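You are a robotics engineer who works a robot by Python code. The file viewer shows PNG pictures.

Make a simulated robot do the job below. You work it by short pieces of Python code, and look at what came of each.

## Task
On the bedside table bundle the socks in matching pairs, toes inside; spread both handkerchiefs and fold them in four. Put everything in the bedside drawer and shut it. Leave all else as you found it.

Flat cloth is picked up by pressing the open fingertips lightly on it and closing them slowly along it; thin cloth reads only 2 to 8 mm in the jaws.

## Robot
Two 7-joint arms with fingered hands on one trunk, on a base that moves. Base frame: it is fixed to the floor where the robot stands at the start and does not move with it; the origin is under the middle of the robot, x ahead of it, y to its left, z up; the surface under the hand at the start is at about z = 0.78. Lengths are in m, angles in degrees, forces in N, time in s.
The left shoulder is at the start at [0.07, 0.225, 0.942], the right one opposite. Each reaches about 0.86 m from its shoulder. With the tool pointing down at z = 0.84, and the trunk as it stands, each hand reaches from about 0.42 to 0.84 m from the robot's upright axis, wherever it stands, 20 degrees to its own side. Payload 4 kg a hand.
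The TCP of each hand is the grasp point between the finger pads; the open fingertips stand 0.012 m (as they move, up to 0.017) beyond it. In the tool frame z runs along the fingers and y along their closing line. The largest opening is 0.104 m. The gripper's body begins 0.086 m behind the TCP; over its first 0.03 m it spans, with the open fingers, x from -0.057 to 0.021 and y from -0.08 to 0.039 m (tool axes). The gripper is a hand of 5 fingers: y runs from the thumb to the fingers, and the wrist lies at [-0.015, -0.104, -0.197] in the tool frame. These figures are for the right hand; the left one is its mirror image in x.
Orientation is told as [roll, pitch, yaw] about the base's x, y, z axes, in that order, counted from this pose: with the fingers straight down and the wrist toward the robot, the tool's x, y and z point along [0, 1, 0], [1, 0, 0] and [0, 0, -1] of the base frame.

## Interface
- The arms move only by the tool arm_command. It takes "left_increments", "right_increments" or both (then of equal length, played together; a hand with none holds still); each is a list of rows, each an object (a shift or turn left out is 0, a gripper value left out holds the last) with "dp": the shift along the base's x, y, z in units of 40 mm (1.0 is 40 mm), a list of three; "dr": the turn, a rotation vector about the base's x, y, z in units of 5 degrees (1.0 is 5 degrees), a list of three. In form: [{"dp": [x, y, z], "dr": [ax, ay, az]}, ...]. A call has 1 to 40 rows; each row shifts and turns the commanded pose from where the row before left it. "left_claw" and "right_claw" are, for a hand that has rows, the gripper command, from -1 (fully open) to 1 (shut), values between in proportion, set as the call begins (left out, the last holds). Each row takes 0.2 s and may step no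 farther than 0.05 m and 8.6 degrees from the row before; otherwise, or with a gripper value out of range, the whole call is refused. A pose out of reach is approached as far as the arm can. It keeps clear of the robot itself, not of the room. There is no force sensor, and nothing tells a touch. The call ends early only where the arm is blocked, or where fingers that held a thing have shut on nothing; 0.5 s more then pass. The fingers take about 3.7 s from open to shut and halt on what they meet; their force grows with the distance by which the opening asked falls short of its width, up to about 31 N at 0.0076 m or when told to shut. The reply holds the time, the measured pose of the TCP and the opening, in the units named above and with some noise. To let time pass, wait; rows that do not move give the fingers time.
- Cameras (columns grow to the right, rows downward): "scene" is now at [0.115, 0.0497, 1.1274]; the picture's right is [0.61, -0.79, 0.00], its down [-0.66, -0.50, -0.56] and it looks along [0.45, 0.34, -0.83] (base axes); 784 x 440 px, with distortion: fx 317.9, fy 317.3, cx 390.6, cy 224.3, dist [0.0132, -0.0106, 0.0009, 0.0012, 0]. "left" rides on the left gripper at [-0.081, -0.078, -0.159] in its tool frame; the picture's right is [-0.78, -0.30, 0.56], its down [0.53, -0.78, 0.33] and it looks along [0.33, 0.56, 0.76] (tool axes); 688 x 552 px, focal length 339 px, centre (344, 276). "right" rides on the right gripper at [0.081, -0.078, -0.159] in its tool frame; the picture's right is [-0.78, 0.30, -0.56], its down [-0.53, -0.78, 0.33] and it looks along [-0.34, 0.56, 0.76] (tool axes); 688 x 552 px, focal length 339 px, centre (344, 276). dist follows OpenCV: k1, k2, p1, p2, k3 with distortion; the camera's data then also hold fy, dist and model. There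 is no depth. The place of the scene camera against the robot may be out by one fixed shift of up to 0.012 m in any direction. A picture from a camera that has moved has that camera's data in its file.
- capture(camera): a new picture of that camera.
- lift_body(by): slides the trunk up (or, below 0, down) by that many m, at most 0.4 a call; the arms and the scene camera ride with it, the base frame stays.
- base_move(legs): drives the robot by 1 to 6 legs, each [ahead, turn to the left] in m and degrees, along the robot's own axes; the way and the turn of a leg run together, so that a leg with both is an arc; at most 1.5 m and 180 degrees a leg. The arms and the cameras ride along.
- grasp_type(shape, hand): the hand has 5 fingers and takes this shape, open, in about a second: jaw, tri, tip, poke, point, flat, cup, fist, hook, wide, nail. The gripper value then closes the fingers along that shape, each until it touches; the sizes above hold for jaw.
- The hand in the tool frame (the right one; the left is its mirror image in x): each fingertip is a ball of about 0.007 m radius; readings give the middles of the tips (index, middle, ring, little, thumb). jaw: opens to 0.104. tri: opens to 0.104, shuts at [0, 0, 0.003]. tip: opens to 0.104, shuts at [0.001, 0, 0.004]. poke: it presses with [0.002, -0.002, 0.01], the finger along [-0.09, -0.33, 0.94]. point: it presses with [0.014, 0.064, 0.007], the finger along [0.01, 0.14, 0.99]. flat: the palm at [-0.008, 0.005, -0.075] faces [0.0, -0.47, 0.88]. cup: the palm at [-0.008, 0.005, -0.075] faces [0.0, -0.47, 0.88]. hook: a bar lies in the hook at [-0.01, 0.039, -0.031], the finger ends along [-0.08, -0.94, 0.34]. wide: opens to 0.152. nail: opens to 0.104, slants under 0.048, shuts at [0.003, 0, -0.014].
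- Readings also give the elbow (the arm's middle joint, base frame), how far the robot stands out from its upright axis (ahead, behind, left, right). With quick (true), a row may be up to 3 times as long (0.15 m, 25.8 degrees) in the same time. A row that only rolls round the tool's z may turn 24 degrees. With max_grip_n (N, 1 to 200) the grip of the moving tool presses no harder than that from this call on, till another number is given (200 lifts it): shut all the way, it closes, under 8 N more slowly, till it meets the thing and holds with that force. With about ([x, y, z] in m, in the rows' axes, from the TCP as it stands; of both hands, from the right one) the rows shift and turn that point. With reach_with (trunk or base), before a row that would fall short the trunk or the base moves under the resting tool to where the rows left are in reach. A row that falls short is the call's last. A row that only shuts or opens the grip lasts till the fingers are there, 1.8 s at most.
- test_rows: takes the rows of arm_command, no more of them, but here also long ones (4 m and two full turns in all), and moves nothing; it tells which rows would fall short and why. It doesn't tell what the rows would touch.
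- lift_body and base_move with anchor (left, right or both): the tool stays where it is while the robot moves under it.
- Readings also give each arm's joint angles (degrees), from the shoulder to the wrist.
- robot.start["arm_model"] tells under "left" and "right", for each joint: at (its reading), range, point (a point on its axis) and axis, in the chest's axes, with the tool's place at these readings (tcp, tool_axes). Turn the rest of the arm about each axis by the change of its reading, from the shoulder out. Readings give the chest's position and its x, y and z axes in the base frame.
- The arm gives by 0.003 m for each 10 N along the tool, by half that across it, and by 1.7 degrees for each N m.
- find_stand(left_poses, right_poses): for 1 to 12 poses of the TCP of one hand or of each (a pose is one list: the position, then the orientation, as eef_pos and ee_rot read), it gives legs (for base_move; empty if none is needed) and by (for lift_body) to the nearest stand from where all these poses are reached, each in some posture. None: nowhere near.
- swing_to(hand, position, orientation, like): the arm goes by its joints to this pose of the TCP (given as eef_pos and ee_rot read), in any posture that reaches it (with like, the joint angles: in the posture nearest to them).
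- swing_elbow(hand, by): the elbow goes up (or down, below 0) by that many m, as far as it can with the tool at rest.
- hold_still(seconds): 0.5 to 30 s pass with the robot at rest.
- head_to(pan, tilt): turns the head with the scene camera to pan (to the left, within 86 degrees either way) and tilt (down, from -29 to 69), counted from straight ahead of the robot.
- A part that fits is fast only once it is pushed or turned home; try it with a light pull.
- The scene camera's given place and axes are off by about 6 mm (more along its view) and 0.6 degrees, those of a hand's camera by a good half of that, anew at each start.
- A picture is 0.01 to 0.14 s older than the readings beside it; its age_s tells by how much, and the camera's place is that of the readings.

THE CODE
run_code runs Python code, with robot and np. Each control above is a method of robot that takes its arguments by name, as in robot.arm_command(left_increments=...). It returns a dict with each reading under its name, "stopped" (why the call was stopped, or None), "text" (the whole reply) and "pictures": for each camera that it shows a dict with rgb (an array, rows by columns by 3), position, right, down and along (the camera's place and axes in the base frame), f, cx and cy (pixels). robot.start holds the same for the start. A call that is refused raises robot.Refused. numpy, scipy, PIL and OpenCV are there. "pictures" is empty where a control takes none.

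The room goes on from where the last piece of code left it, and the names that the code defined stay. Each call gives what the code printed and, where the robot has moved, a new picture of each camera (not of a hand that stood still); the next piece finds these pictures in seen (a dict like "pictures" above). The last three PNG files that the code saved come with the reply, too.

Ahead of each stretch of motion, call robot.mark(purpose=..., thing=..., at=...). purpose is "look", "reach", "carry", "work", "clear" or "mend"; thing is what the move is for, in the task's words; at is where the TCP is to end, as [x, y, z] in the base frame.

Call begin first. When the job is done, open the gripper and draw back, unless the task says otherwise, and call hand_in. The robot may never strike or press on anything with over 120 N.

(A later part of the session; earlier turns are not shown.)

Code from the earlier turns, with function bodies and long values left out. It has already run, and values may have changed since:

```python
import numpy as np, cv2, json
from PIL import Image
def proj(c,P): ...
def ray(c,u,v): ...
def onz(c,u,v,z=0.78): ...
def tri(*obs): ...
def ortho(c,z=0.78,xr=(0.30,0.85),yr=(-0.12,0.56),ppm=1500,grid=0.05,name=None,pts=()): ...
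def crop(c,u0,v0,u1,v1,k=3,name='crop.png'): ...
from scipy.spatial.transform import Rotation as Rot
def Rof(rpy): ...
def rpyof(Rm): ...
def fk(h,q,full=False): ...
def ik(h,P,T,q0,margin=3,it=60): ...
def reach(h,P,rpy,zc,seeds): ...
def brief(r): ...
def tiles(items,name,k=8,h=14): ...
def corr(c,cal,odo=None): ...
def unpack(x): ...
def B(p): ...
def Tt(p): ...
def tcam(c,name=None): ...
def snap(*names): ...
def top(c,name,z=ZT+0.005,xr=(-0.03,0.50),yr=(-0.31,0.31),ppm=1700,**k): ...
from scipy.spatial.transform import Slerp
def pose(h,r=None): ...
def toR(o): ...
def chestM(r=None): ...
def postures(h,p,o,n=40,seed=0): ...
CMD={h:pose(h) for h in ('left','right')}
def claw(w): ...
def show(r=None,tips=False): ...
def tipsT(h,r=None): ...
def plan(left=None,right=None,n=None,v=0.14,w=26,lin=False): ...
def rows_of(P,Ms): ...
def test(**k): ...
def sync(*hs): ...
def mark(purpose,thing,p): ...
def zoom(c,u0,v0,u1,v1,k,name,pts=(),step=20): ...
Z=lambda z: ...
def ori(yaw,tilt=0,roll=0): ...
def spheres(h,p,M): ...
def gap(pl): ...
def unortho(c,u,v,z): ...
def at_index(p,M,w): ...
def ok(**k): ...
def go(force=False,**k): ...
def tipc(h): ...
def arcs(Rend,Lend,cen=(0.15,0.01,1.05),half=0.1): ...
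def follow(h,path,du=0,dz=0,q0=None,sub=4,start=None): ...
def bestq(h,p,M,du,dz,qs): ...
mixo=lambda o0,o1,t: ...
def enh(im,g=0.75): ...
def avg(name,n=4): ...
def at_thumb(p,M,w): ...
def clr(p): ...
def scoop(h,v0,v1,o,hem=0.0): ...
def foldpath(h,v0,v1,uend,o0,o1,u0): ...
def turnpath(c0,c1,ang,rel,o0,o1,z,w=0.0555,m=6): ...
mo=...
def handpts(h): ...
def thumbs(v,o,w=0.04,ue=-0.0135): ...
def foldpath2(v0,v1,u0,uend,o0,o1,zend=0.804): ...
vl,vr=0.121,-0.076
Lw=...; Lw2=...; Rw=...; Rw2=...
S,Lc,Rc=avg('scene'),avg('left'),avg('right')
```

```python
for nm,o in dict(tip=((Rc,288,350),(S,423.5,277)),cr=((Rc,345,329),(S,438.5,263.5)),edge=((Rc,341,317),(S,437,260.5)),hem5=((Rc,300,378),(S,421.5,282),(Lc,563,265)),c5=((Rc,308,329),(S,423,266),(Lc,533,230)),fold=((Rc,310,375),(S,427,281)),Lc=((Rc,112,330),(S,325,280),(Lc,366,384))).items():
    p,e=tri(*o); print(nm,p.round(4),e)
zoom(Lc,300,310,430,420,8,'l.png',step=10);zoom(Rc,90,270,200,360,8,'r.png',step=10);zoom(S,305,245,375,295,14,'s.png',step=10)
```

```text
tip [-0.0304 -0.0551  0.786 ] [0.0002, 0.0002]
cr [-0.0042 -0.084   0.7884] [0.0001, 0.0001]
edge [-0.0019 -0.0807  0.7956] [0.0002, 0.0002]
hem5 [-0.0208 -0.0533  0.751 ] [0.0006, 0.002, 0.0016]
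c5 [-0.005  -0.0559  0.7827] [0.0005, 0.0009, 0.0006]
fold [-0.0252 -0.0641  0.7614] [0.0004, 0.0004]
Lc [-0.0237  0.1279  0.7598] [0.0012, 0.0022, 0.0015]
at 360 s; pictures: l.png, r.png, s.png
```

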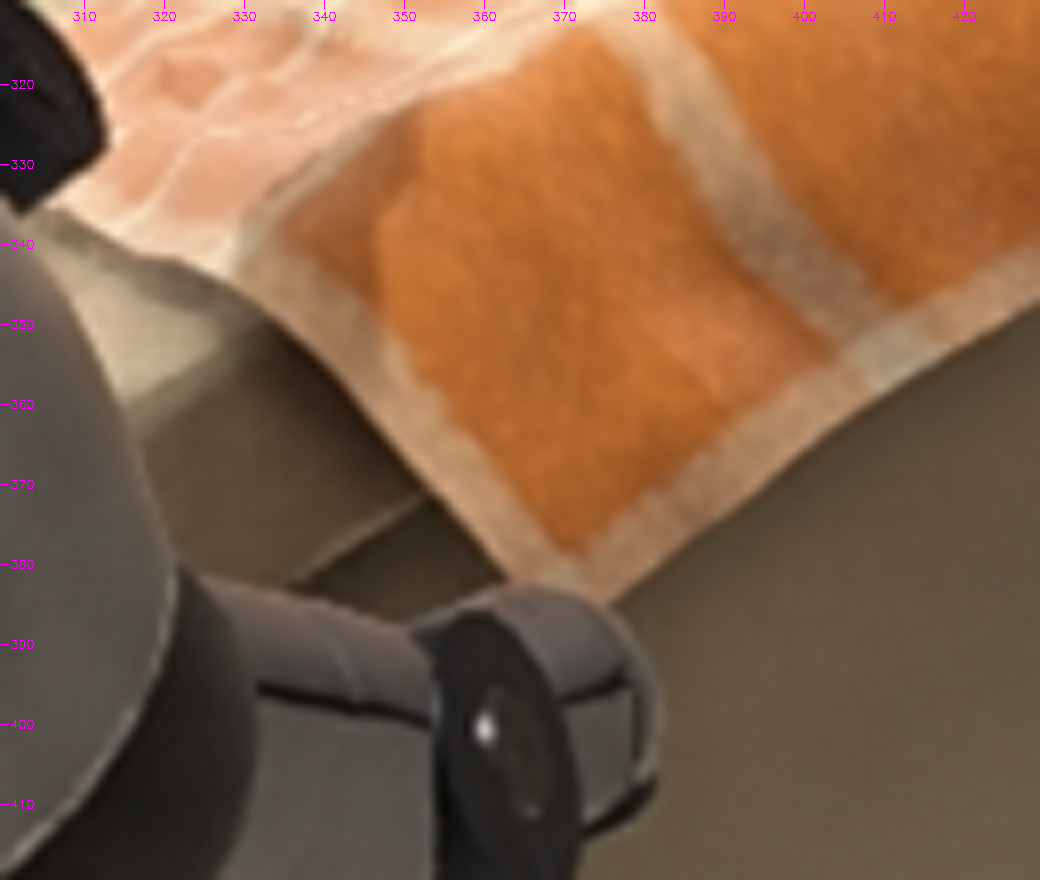

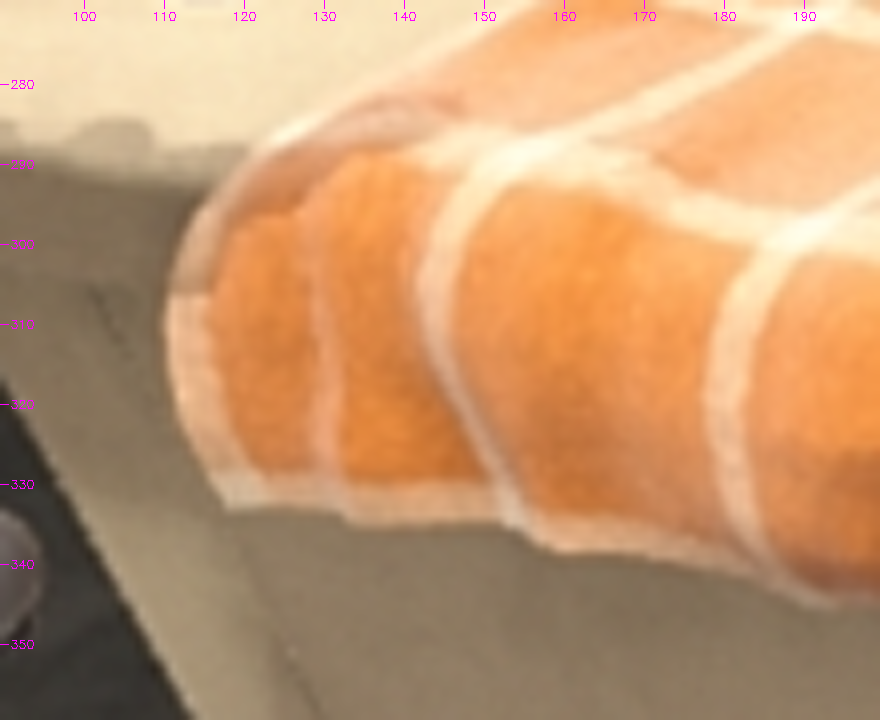

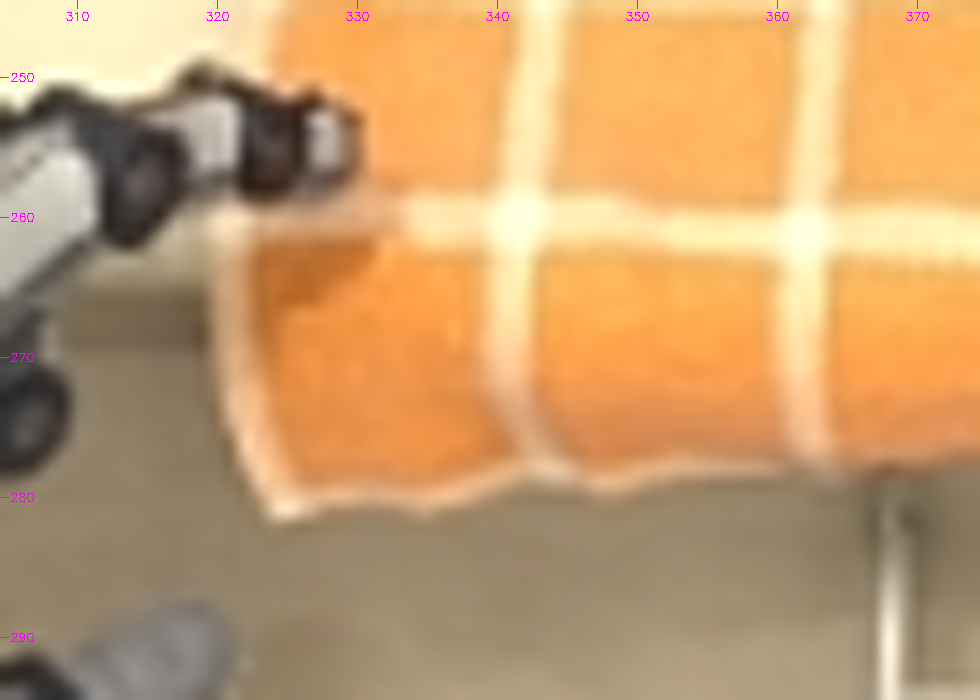

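```python
mark('work','orange handkerchief: smooth the curled corner',(-0.055,-0.13,0.775))
ST=robot.base_move(legs=[[-0.078,0]]); sync(); print(Tt(np.r_[ST['robot x, y, heading'][:2],0]))
Ms=ori(18,8,22)
St=[(-0.024,-0.04,0.815),(-0.02,-0.038,0.7855),(-0.02,-0.07,0.783),(-0.017,-0.097,0.777),(-0.021,-0.122,0.772)]
Rw=[(at_index(p,Ms,0.058),Ms) for p in St]
print(ok(right=Rw,n=[7,3,3,3,3]))
print(np.round([min(clr(p+M@t) for p,M in Rw) for t in handpts('right')],3))
go(right=Rw,n=[7,3,3,3,3],tips=True)
S,Lc,Rc=snap('scene','left','right');top(S,'t.png',xr=(-0.08,0.3),yr=(-0.2,0.22),ppm=2400)
```

```text
[-0.52349697  0.00290856  0.        ]
(True, 'every row is in reach', np.float64(0.152))
[0.013 0.058 0.057 0.057 0.082 0.027 0.028 0.03  0.072]
t=366.0 stopped=None chest z=1.1002
 left: p=[-0.1079, 0.1284, 0.7908] rpy=[-14.9, -51.6, -25.1] err_mm=[-0.4, -0.0, 0.2] 0.0deg w=0.0577 q=[-22, 44, -18, 124, 21, 5, 18] el=[-0.53, 0.45, 0.87]
    tips [[0.0003, 0.0358, 0.0041], [0.0084, -0.0038, -0.0469], [0.0248, -0.0072, -0.0551], [0.0365, -0.008, -0.0618], [-0.0002, -0.0365, 0.0033]] low z [0.8093, 0.8076, 0.8073, 0.8088, 0.7532]
 right: p=[-0.0551, -0.1345, 0.7714] rpy=[22.3, -8.0, 18.1] err_mm=[-0.2, 0.1, 0.7] 0.3deg w=0.0588 q=[10, 38, -22, 120, -134, 60, -156] el=[-0.4, -0.43, 0.84]
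    tips [[0.0005, 0.0364, 0.004], [-0.0095, -0.0032, -0.0472], [-0.0247, -0.0066, -0.055], [-0.0366, -0.0084, -0.0627], [-0.0001, -0.037, 0.0031]] low z [0.766, 0.8036, 0.8046, 0.8069, 0.7564]
at 366 s; pictures: scene, right, left, t.png
```

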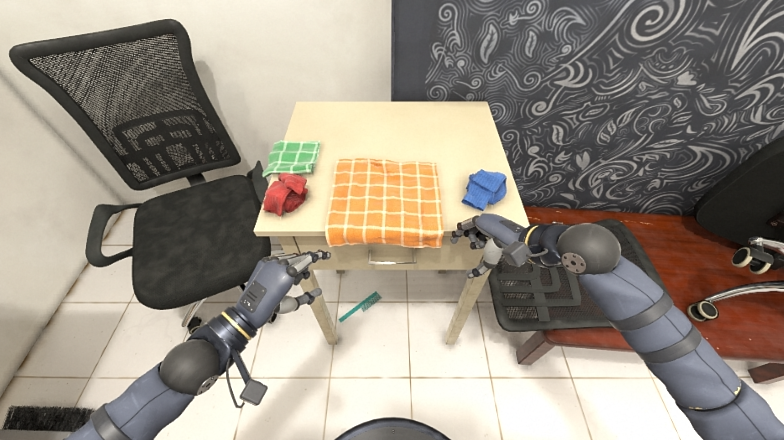

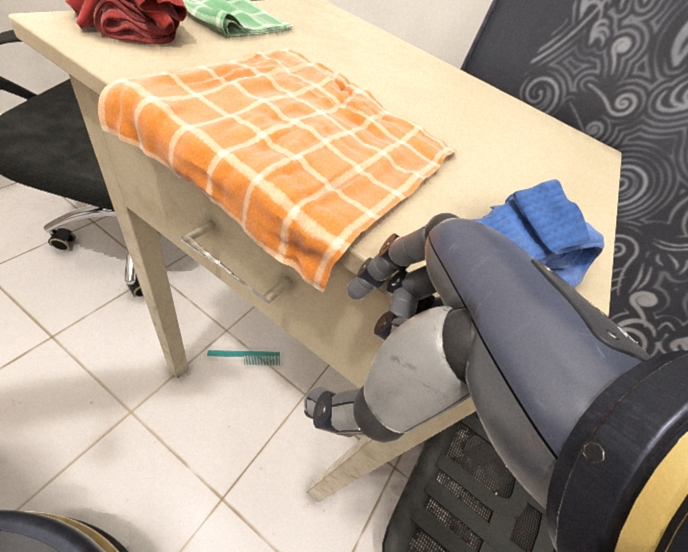

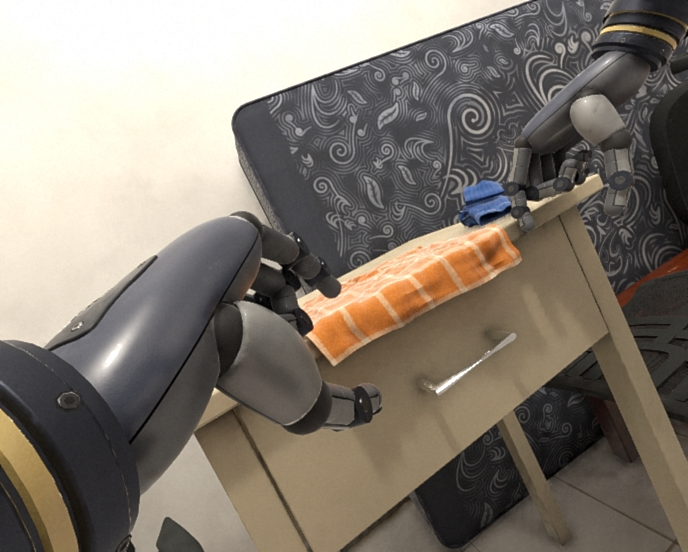

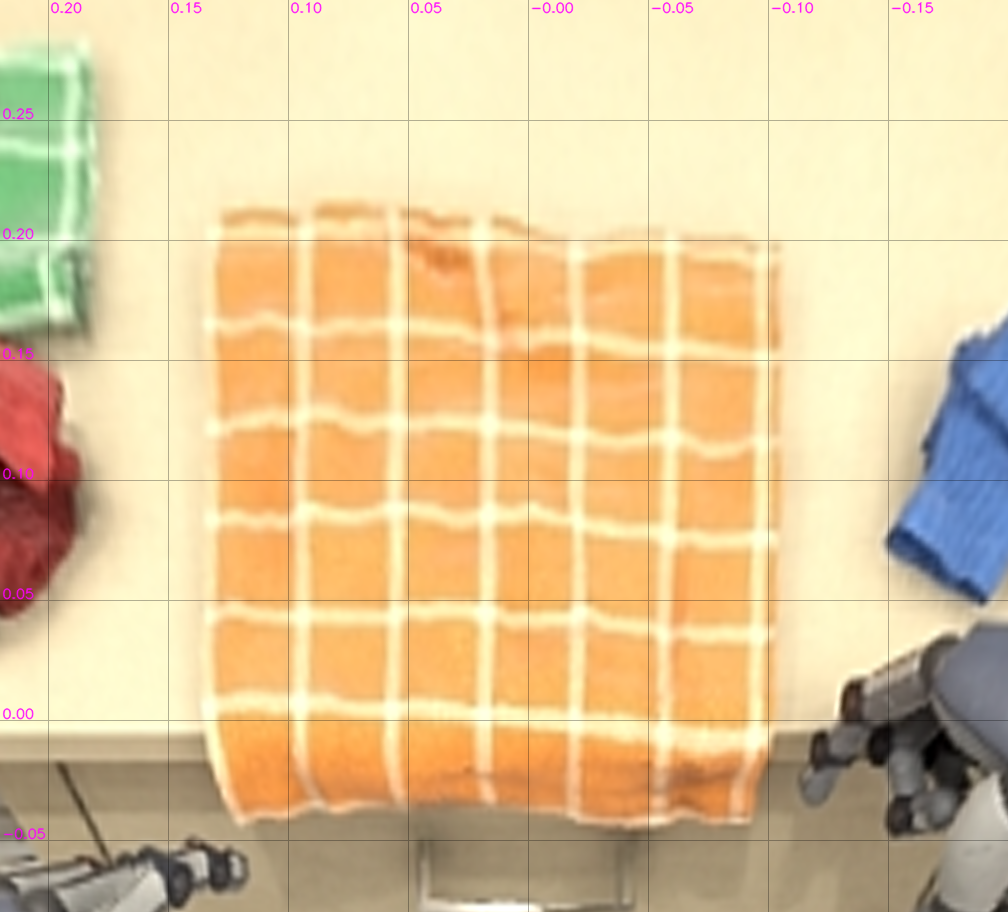

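```python
for nm,o in dict(L=((Lc,333,365),(Rc,104,130),(S,329,246)),R=((Lc,521,262),(Rc,323,291),(S,440,246))).items():
    p,e=tri(*o); print(nm,p.round(4),e)
zoom(Lc,295,215,535,380,4.5,'l.png');zoom(Rc,90,70,370,300,4,'r.png')
```

```text
L [-0.0221  0.1277  0.7541] [0.0012, 0.0012, 0.0007]
R [-0.0156 -0.0987  0.7424] [0.0005, 0.0009, 0.001]
at 366 s; pictures: l.png, r.png
```

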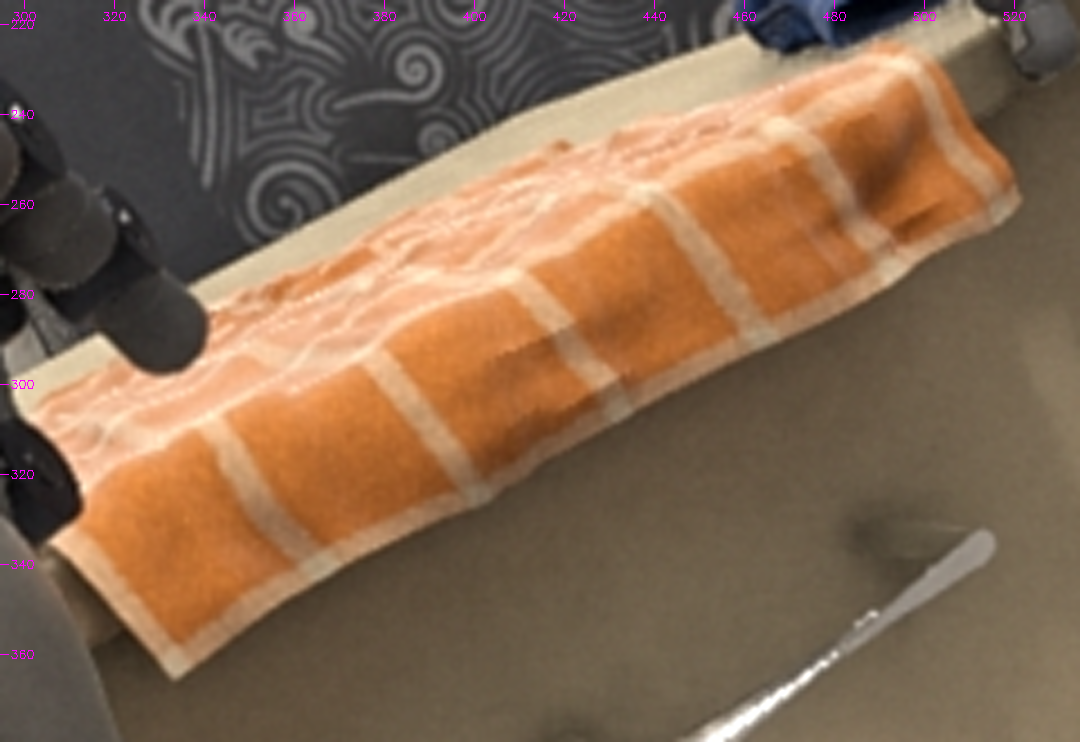

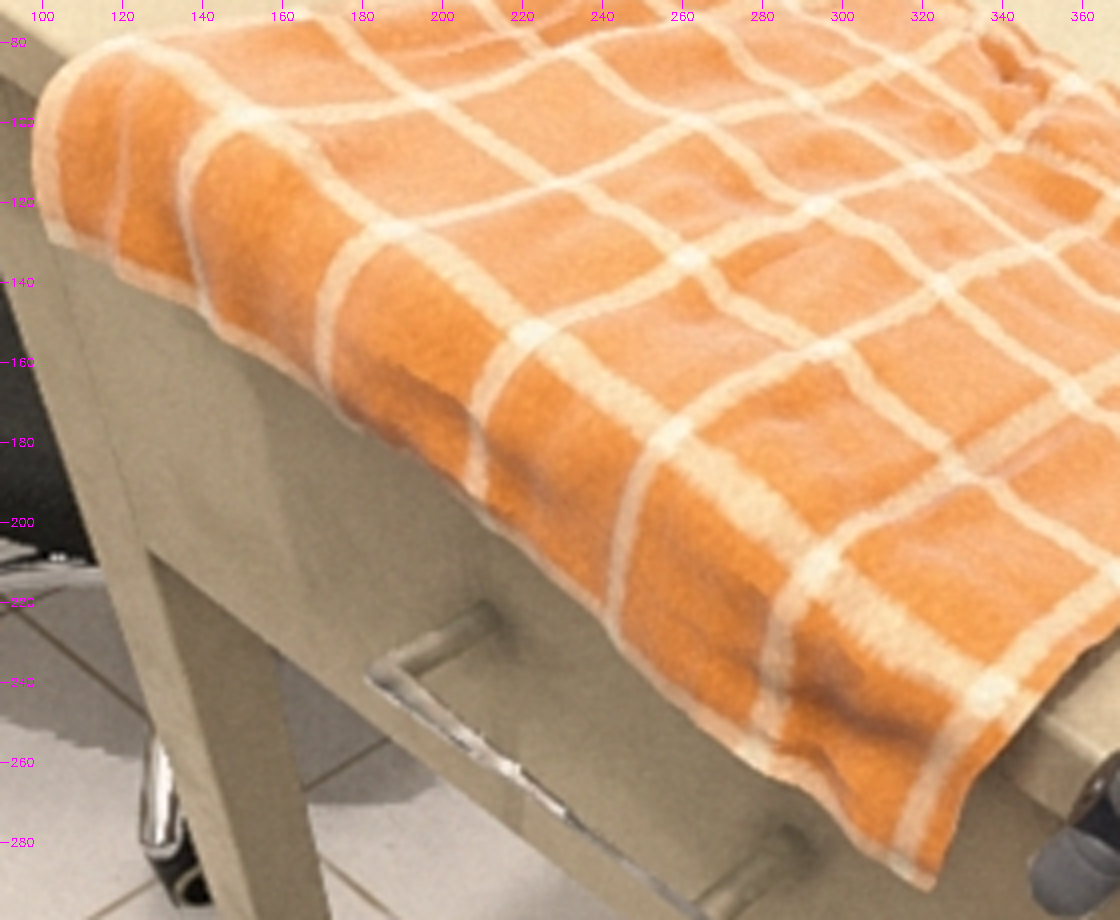

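```python
def scoop2(h,v0,v1,o,hem,uend,w=0.058):
    M=ori(*o); M0=CMD[h][1]; Mh=Slerp([0,1],Rot.from_matrix([M0,M]))(0.85).as_matrix()
    P=[((-0.052,v0*1.12,0.740+hem),Mh),((-0.02,v0*1.03,0.733+hem),M),((-0.003,v0,0.736+hem),M),((-0.007,v0,0.747+hem/2),M),(((uend-0.009)/2,(v0+v1)/2,0.756),M),((uend,v1,0.765),M)]
    return [(at_thumb(p,m,w),m) for p,m in P]
ol,orr=(-18,66,-12),(18,65,19)
Lw=scoop2('left',0.113,0.118,ol,0.003,-0.021); Rw=scoop2('right',-0.083,-0.085,orr,-0.006,-0.03)
nn=[10,3,3,2,2,3]
pl=plan(left=Lw,right=Rw,n=nn)
for h in pl: print(h,np.round([min(clr(p+M@t) for p,M in zip(*pl[h])) for t in handpts(h)],3))
print(ok(left=Lw,right=Rw,n=nn))
print(np.round([p+M@handpts('right')[0] for p,M in zip(*pl['right'])],3)[:12])
```

```text
left [0.021 0.023 0.022 0.022 0.009 0.036 0.034 0.032 0.05 ]
right [0.012 0.016 0.014 0.013 0.012 0.025 0.022 0.02  0.034]
(True, 'every row is in reach', np.float64(0.155))
[[-0.021 -0.121  0.772]
 [-0.021 -0.119  0.774]
 [-0.02  -0.115  0.776]
 [-0.02  -0.111  0.779]
 [-0.019 -0.106  0.782]
 [-0.018 -0.1    0.785]
 [-0.018 -0.095  0.788]
 [-0.017 -0.09   0.79 ]
 [-0.016 -0.086  0.792]
 [-0.015 -0.082  0.794]
 [-0.013 -0.08   0.795]
 [-0.008 -0.078  0.795]]
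at 367 s; pictures: scene
```

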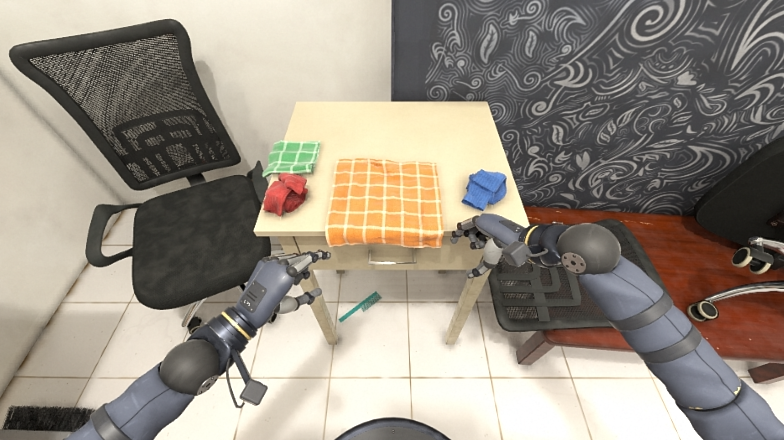

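```python
Rw=scoop2('right',-0.083,-0.085,orr,-0.006,-0.03,w=0.066)
hr=Slerp([0,1],Rot.from_matrix([CMD['right'][1],Rw[1][1]])); hl=Slerp([0,1],Rot.from_matrix([CMD['left'][1],Lw[1][1]]))
Rw=[((-0.056,-0.12,0.778),hr(0.4).as_matrix())]+Rw; Lw=[((CMD['left'][0]+Lw[0][0])/2,hl(0.4).as_matrix())]+Lw
nn=[5,5,3,3,2,2,3]
mark('reach','orange handkerchief: near corners',Rw[-1][0])
go(left=Lw,right=Rw,n=nn,rw=0.066,tips=True)
S,Lc,Rc=avg('scene',2),avg('left',2),avg('right',2)
tl,tr=tipsT('left')[4],tipsT('right')[4]
a=zoom(Lc,305,330,425,440,5,None,pts=[tl]);b=zoom(Rc,265,330,385,440,5,None,pts=[tr])
Image.fromarray(enh(np.hstack([a,b]))).save('l.png')
zoom(S,300,190,470,275,7,'s.png',pts=[tl,tr])
```

```text
t=371.6 stopped=None chest z=1.1001
 left: p=[-0.0094, 0.1147, 0.8002] rpy=[-12.2, -66.2, -17.9] err_mm=[-0.3, -0.0, 0.2] 0.2deg w=0.0577 q=[-8, 27, -21, 108, 16, 14, 11] el=[-0.48, 0.37, 0.8]
    tips [[0.0003, 0.0358, 0.0041], [0.0084, -0.0038, -0.0469], [0.0248, -0.0072, -0.0551], [0.0365, -0.008, -0.0618], [-0.0002, -0.0365, 0.0033]] low z [0.8243, 0.8075, 0.8062, 0.8071, 0.7585]
 right: p=[-0.0163, -0.0817, 0.8036] rpy=[18.9, -65.1, 18.2] err_mm=[-0.7, -0.3, 0.2] 0.1deg w=0.0661 q=[-2, 30, -30, 107, -157, -14, -171] el=[-0.45, -0.38, 0.81]
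    tips [[-0.0007, 0.0395, 0.0034], [-0.0095, -0.0032, -0.0472], [-0.0247, -0.0066, -0.055], [-0.0361, -0.0086, -0.0604], [0.0006, -0.041, 0.0029]] low z [0.831, 0.8112, 0.8092, 0.8079, 0.7583]
at 372 s; pictures: scene, right, left, l.png, s.png
```

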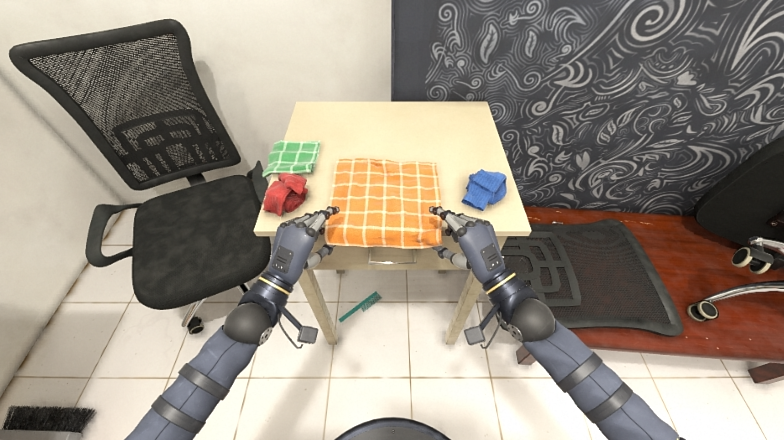

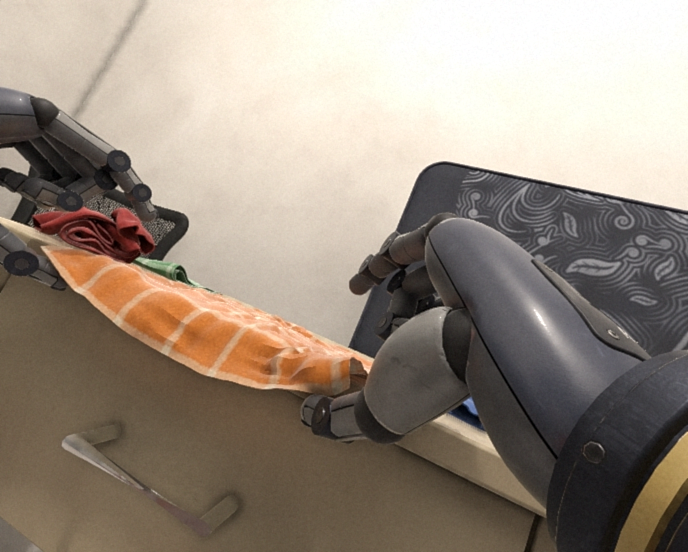

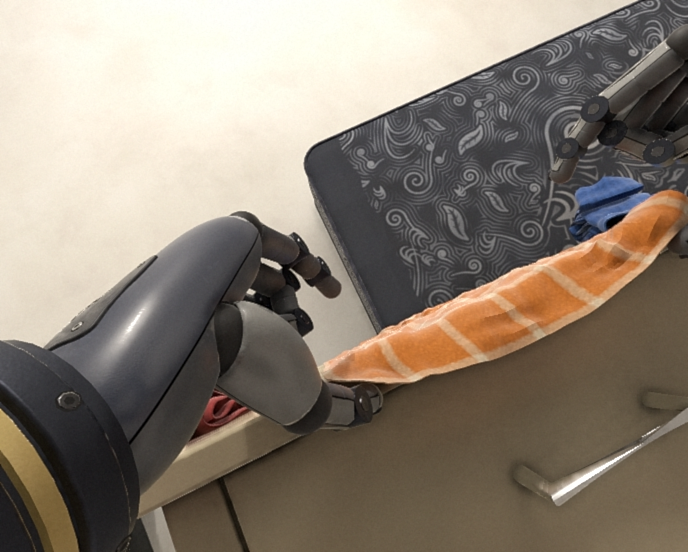

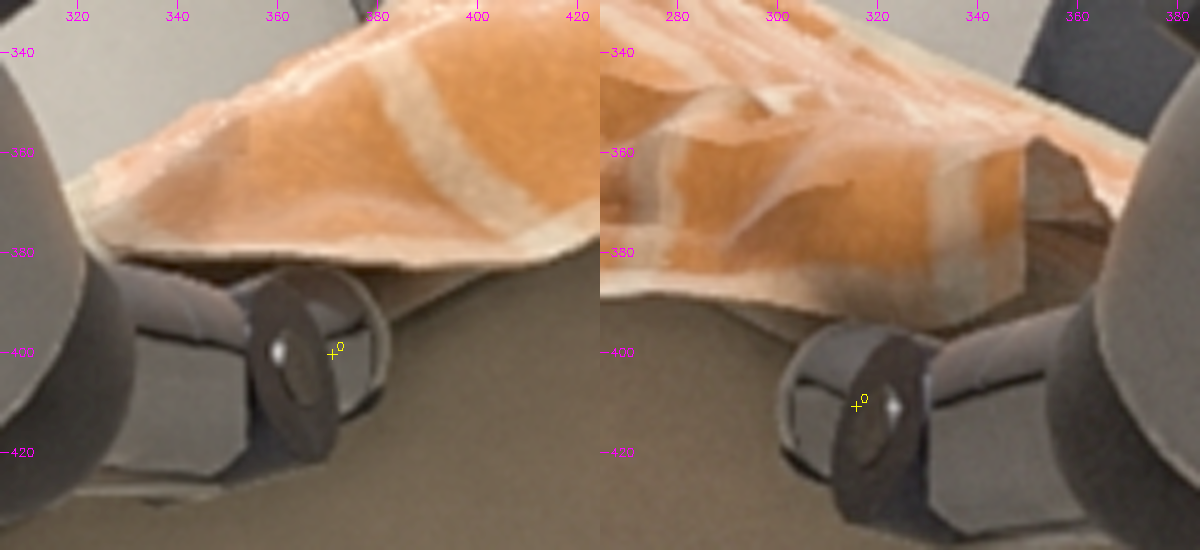

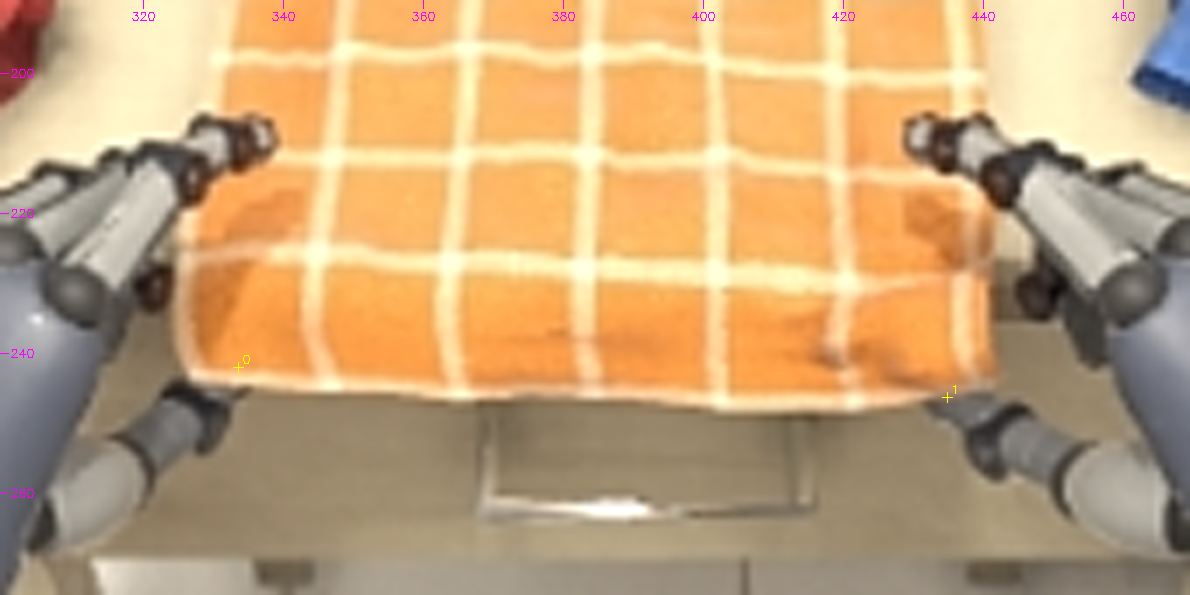

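```python
go(left=[((-0.011,0.115,0.797),None),((-0.018,0.117,0.79),None)],right=[((-0.010,-0.082,0.794),None),((-0.024,-0.085,0.789),None)],n=[3,9],lw=0,rw=0,grip=9,tips=True)
S,Lc,Rc=snap('scene','left','right')
a=zoom(Lc,305,290,425,400,5,None);b=zoom(Rc,265,290,385,400,5,None)
Image.fromarray(enh(np.hstack([a,b]))).save('l.png')
a=zoom(Lc,590,150,688,260,5,None);b=zoom(Rc,30,170,150,280,5,None)
Image.fromarray(enh(np.hstack([a,b]))).save('r.png')
top(S,'t.png',xr=(-0.08,0.3),yr=(-0.2,0.22),ppm=2400)
```

```text
t=374.4 stopped=None chest z=1.1001
 left: p=[-0.0181, 0.1173, 0.7906] rpy=[-12.2, -66.2, -17.9] err_mm=[-0.1, 0.3, 0.6] 0.2deg w=0.0 q=[-10, 27, -21, 107, 15, 16, 11] el=[-0.49, 0.37, 0.8]
    tips [[-0.0009, 0.005, 0.004], [0.0088, -0.0032, -0.0474], [0.0246, -0.0069, -0.0556], [0.0365, -0.008, -0.0618], [-0.0003, -0.0078, 0.0041]] low z [0.7867, 0.7986, 0.7971, 0.7975, 0.7749]
 right: p=[-0.0245, -0.085, 0.7895] rpy=[18.9, -65.1, 18.1] err_mm=[-0.5, 0.0, 0.5] 0.1deg w=0.0 q=[-4, 31, -30, 106, -157, -17, -171] el=[-0.46, -0.39, 0.81]
    tips [[0.0022, 0.0035, 0.0047], [-0.0095, -0.0032, -0.0472], [-0.0247, -0.0066, -0.055], [-0.0361, -0.0086, -0.0604], [0.0005, -0.0104, 0.0043]] low z [0.7841, 0.7971, 0.7951, 0.7938, 0.7714]
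at 375 s; pictures: scene, right, left, l.png, r.png, t.png
```

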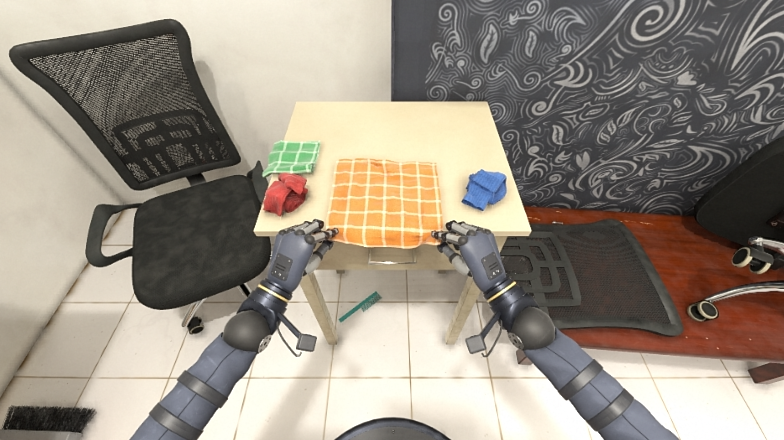

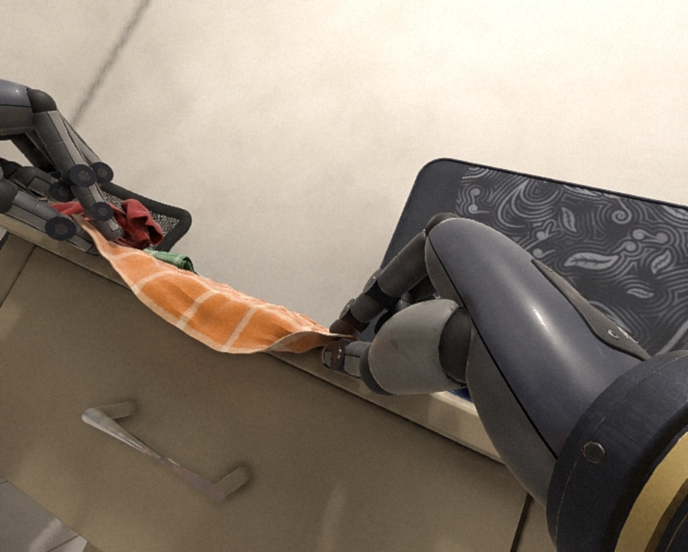

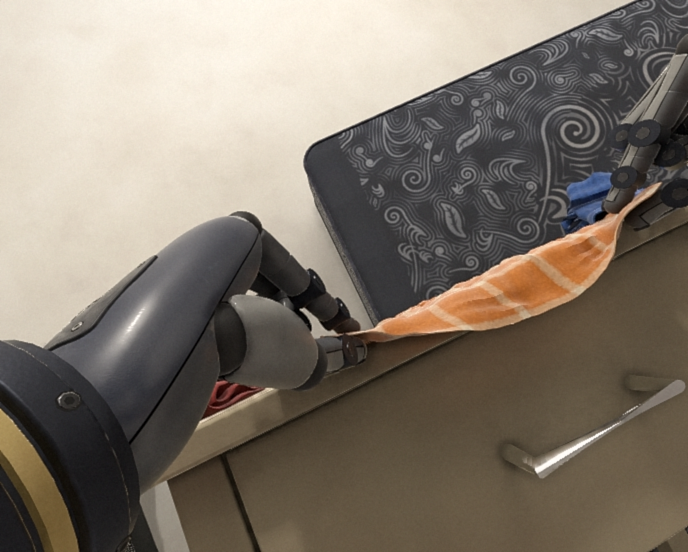

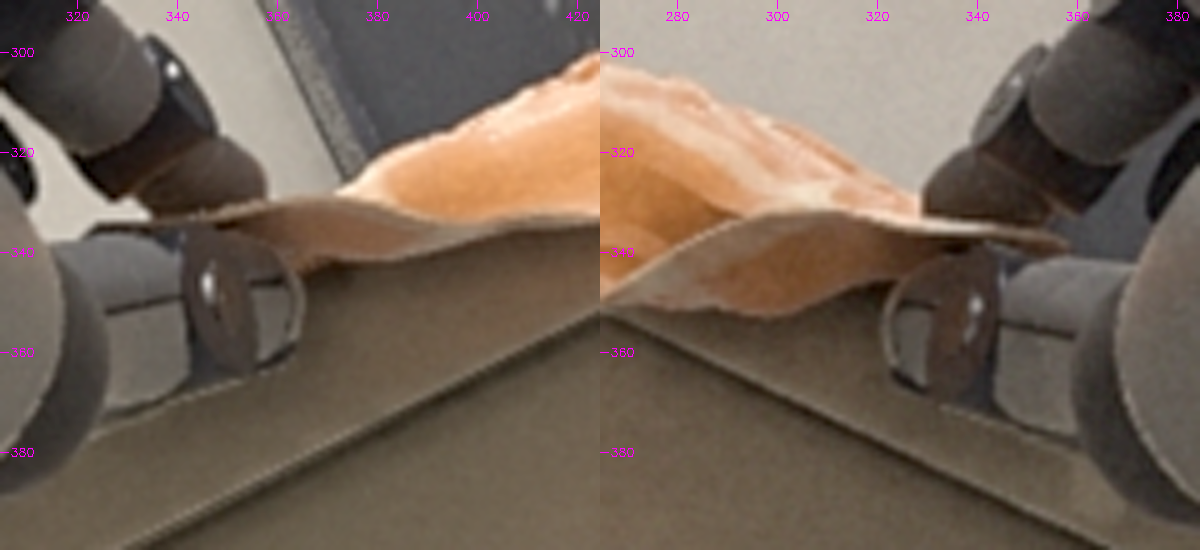

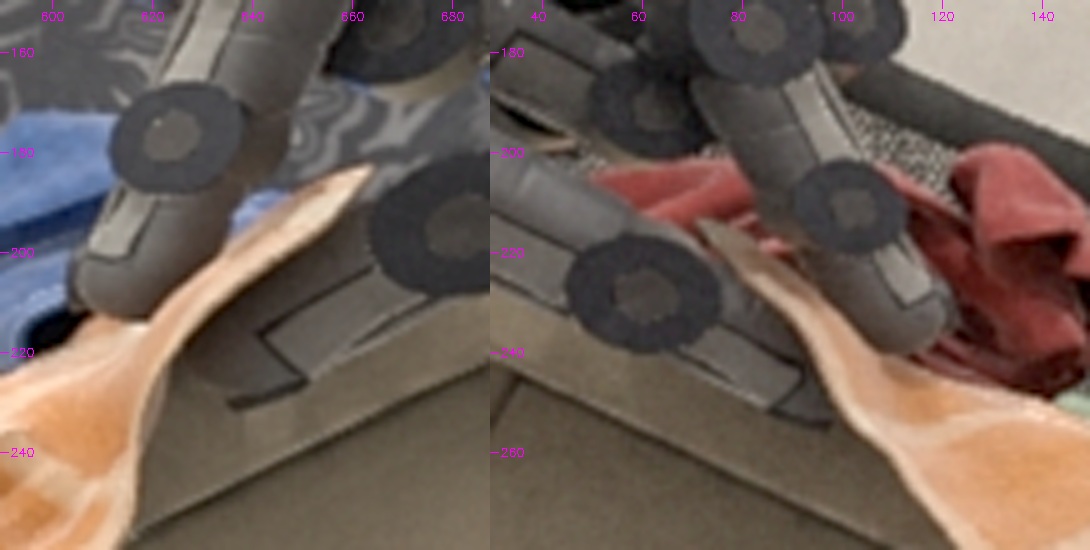

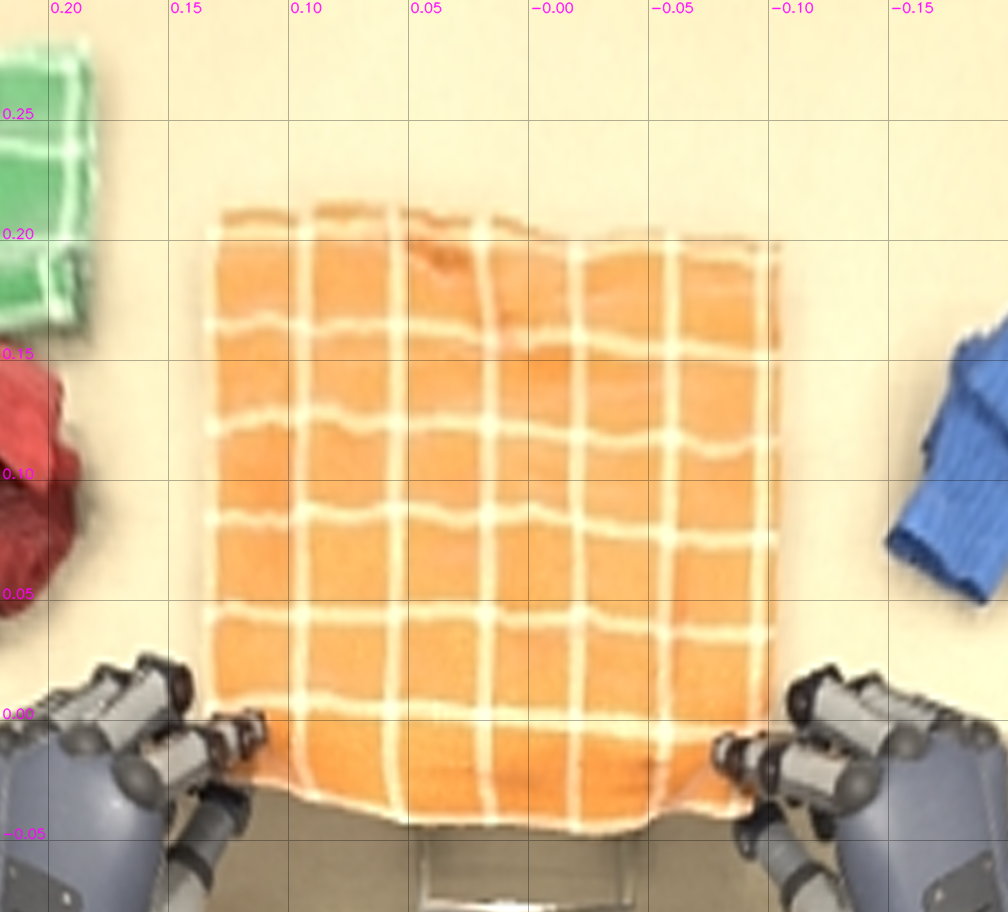

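```python
def foldpath3(v0,v1,u0,uend,o0,o1,zend=0.803):
    T=[(0.06,0.3,0.812,0.15),(0.3,0.7,0.85,0.4),(0.56,1,0.866,0.65),(0.86,1,0.84,0.92),(1,1,zend,1)]
    return [((u0+(uend-u0)*a,v0+(v1-v0)*b,z),mixo(o0,o1,t)) for a,b,z,t in T]
of=(0,-22,22)
FL=foldpath3(0.117,0.120,-0.018,0.191,ol,mo(of));FR=foldpath3(-0.085,-0.092,-0.024,0.177,orr,of)
print(ok(left=FL,right=FR,n=[3,5,4,5,5]))
mark('work','orange handkerchief: first fold',FR[-1][0])
go(left=FL,right=FR,n=[3,5,4,5,5],tips=True)
S,Lc,Rc=snap('scene','left','right');top(S,'t.png',xr=(0.0,0.3),yr=(-0.2,0.22),ppm=2400)
```

```text
(True, 'every row is in reach', np.float64(0.119))
t=380.0 stopped=None chest z=1.1003
 left: p=[0.1904, 0.1202, 0.8039] rpy=[-22.2, 21.8, -0.2] err_mm=[-0.6, 0.2, 0.9] 0.3deg w=0.0 q=[65, 6, -21, 36, 37, -80, 19] el=[-0.15, 0.25, 0.98]
    tips [[-0.0031, 0.004, 0.0042], [0.0081, -0.0022, -0.0577], [0.0252, -0.0046, -0.0656], [0.0373, -0.0063, -0.0712], [-0.0012, -0.0086, 0.0037]] low z [0.7929, 0.8445, 0.8462, 0.8474, 0.7973]
 right: p=[0.1766, -0.0915, 0.8034] rpy=[22.0, 21.8, -0.1] err_mm=[-0.4, 0.5, 0.4] 0.2deg w=0.0 q=[66, 8, -40, 42, -129, 76, -151] el=[-0.15, -0.26, 0.98]
    tips [[0.003, 0.0041, 0.0032], [-0.0083, -0.0023, -0.059], [-0.0248, -0.0038, -0.0655], [-0.0373, -0.0066, -0.0708], [-0.0005, -0.0077, 0.0044]] low z [0.7932, 0.8452, 0.8456, 0.8468, 0.7953]
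at 380 s; pictures: scene, right, left, t.png
```

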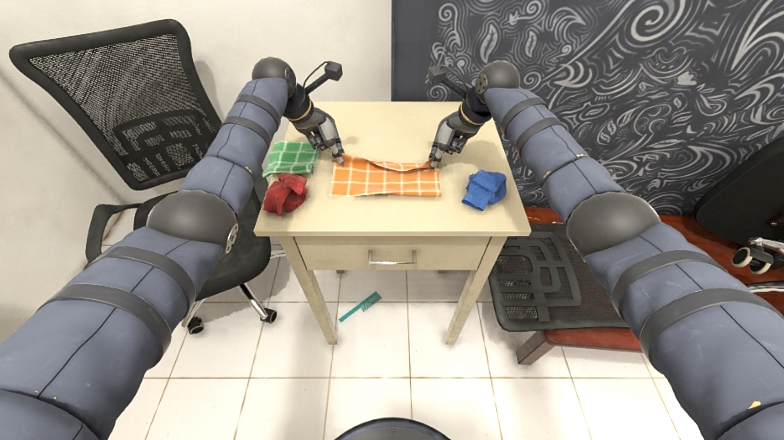

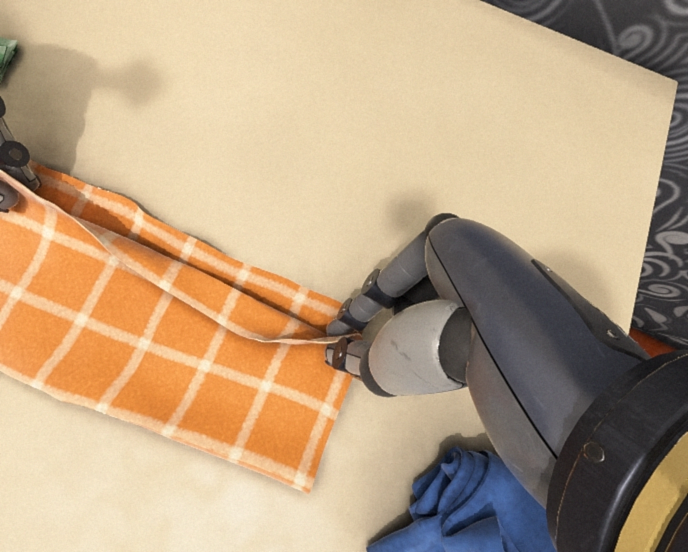

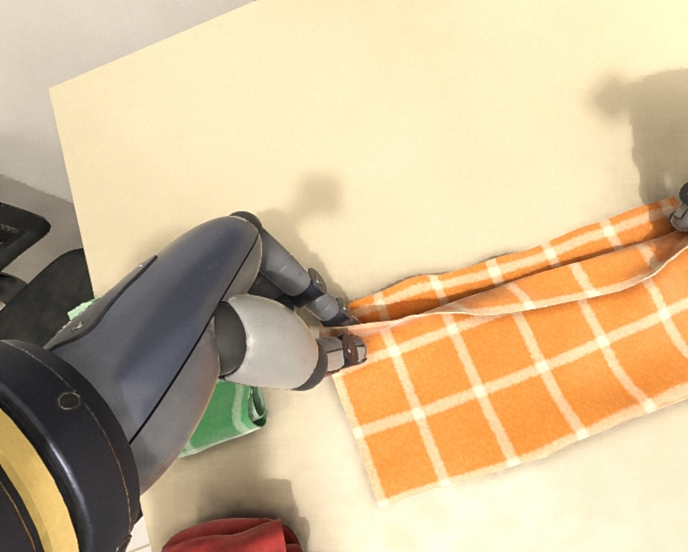

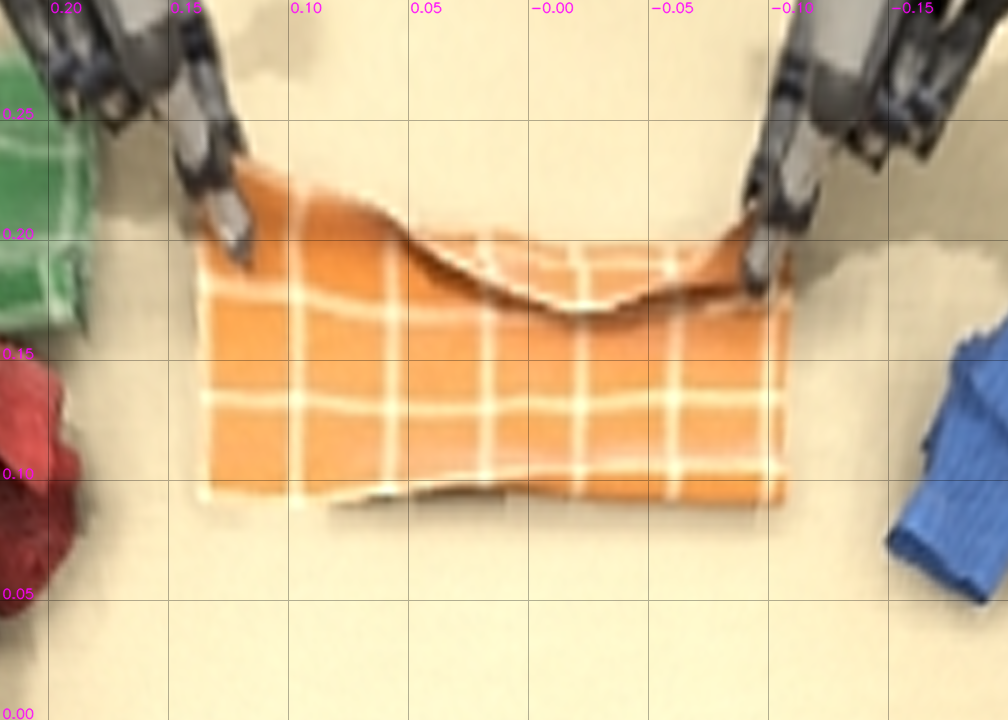

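```python
for o in [(-8,-28,25),(-6,-26,24),(-4,-24,24)]:
    Lw=[((0.19,0.124,0.802),ori(*mo(o)))];Rw=[((0.179,-0.098,0.802),ori(*o))]
    r=ok(left=Lw,right=Rw,n=[4]);print(o,r)
    if r[0] and r[2]>0.03: break
go(left=Lw,right=Rw,n=[4],tips=True)
S=snap('scene');top(S,'t.png',xr=(0.0,0.3),yr=(-0.2,0.22),ppm=2400)
```

```text
(-8, -28, 25) (True, 'every row is in reach', np.float64(0.121))
t=381.9 stopped=None chest z=1.1003
 left: p=[0.1901, 0.1236, 0.803] rpy=[-25.3, 27.8, 8.0] err_mm=[0.1, -0.4, 1.0] 0.3deg w=0.0 q=[66, 5, -20, 32, 37, -81, 28] el=[-0.14, 0.25, 0.98]
    tips [[-0.0031, 0.004, 0.0042], [0.0081, -0.0022, -0.0577], [0.0252, -0.0046, -0.0656], [0.0373, -0.0063, -0.0712], [-0.0012, -0.0086, 0.0037]] low z [0.7919, 0.8401, 0.8411, 0.8418, 0.7975]
 right: p=[0.1784, -0.0977, 0.8022] rpy=[24.8, 28.0, -8.1] err_mm=[-0.6, 0.3, 0.2] 0.2deg w=0.0 q=[67, 8, -39, 37, -128, 78, -144] el=[-0.15, -0.26, 0.99]
    tips [[0.003, 0.0041, 0.0032], [-0.0083, -0.0023, -0.059], [-0.0248, -0.0038, -0.0655], [-0.0373, -0.0066, -0.0708], [-0.0005, -0.0077, 0.0044]] low z [0.7918, 0.8405, 0.8403, 0.8412, 0.7951]
at 382 s; pictures: scene, right, left, t.png
```

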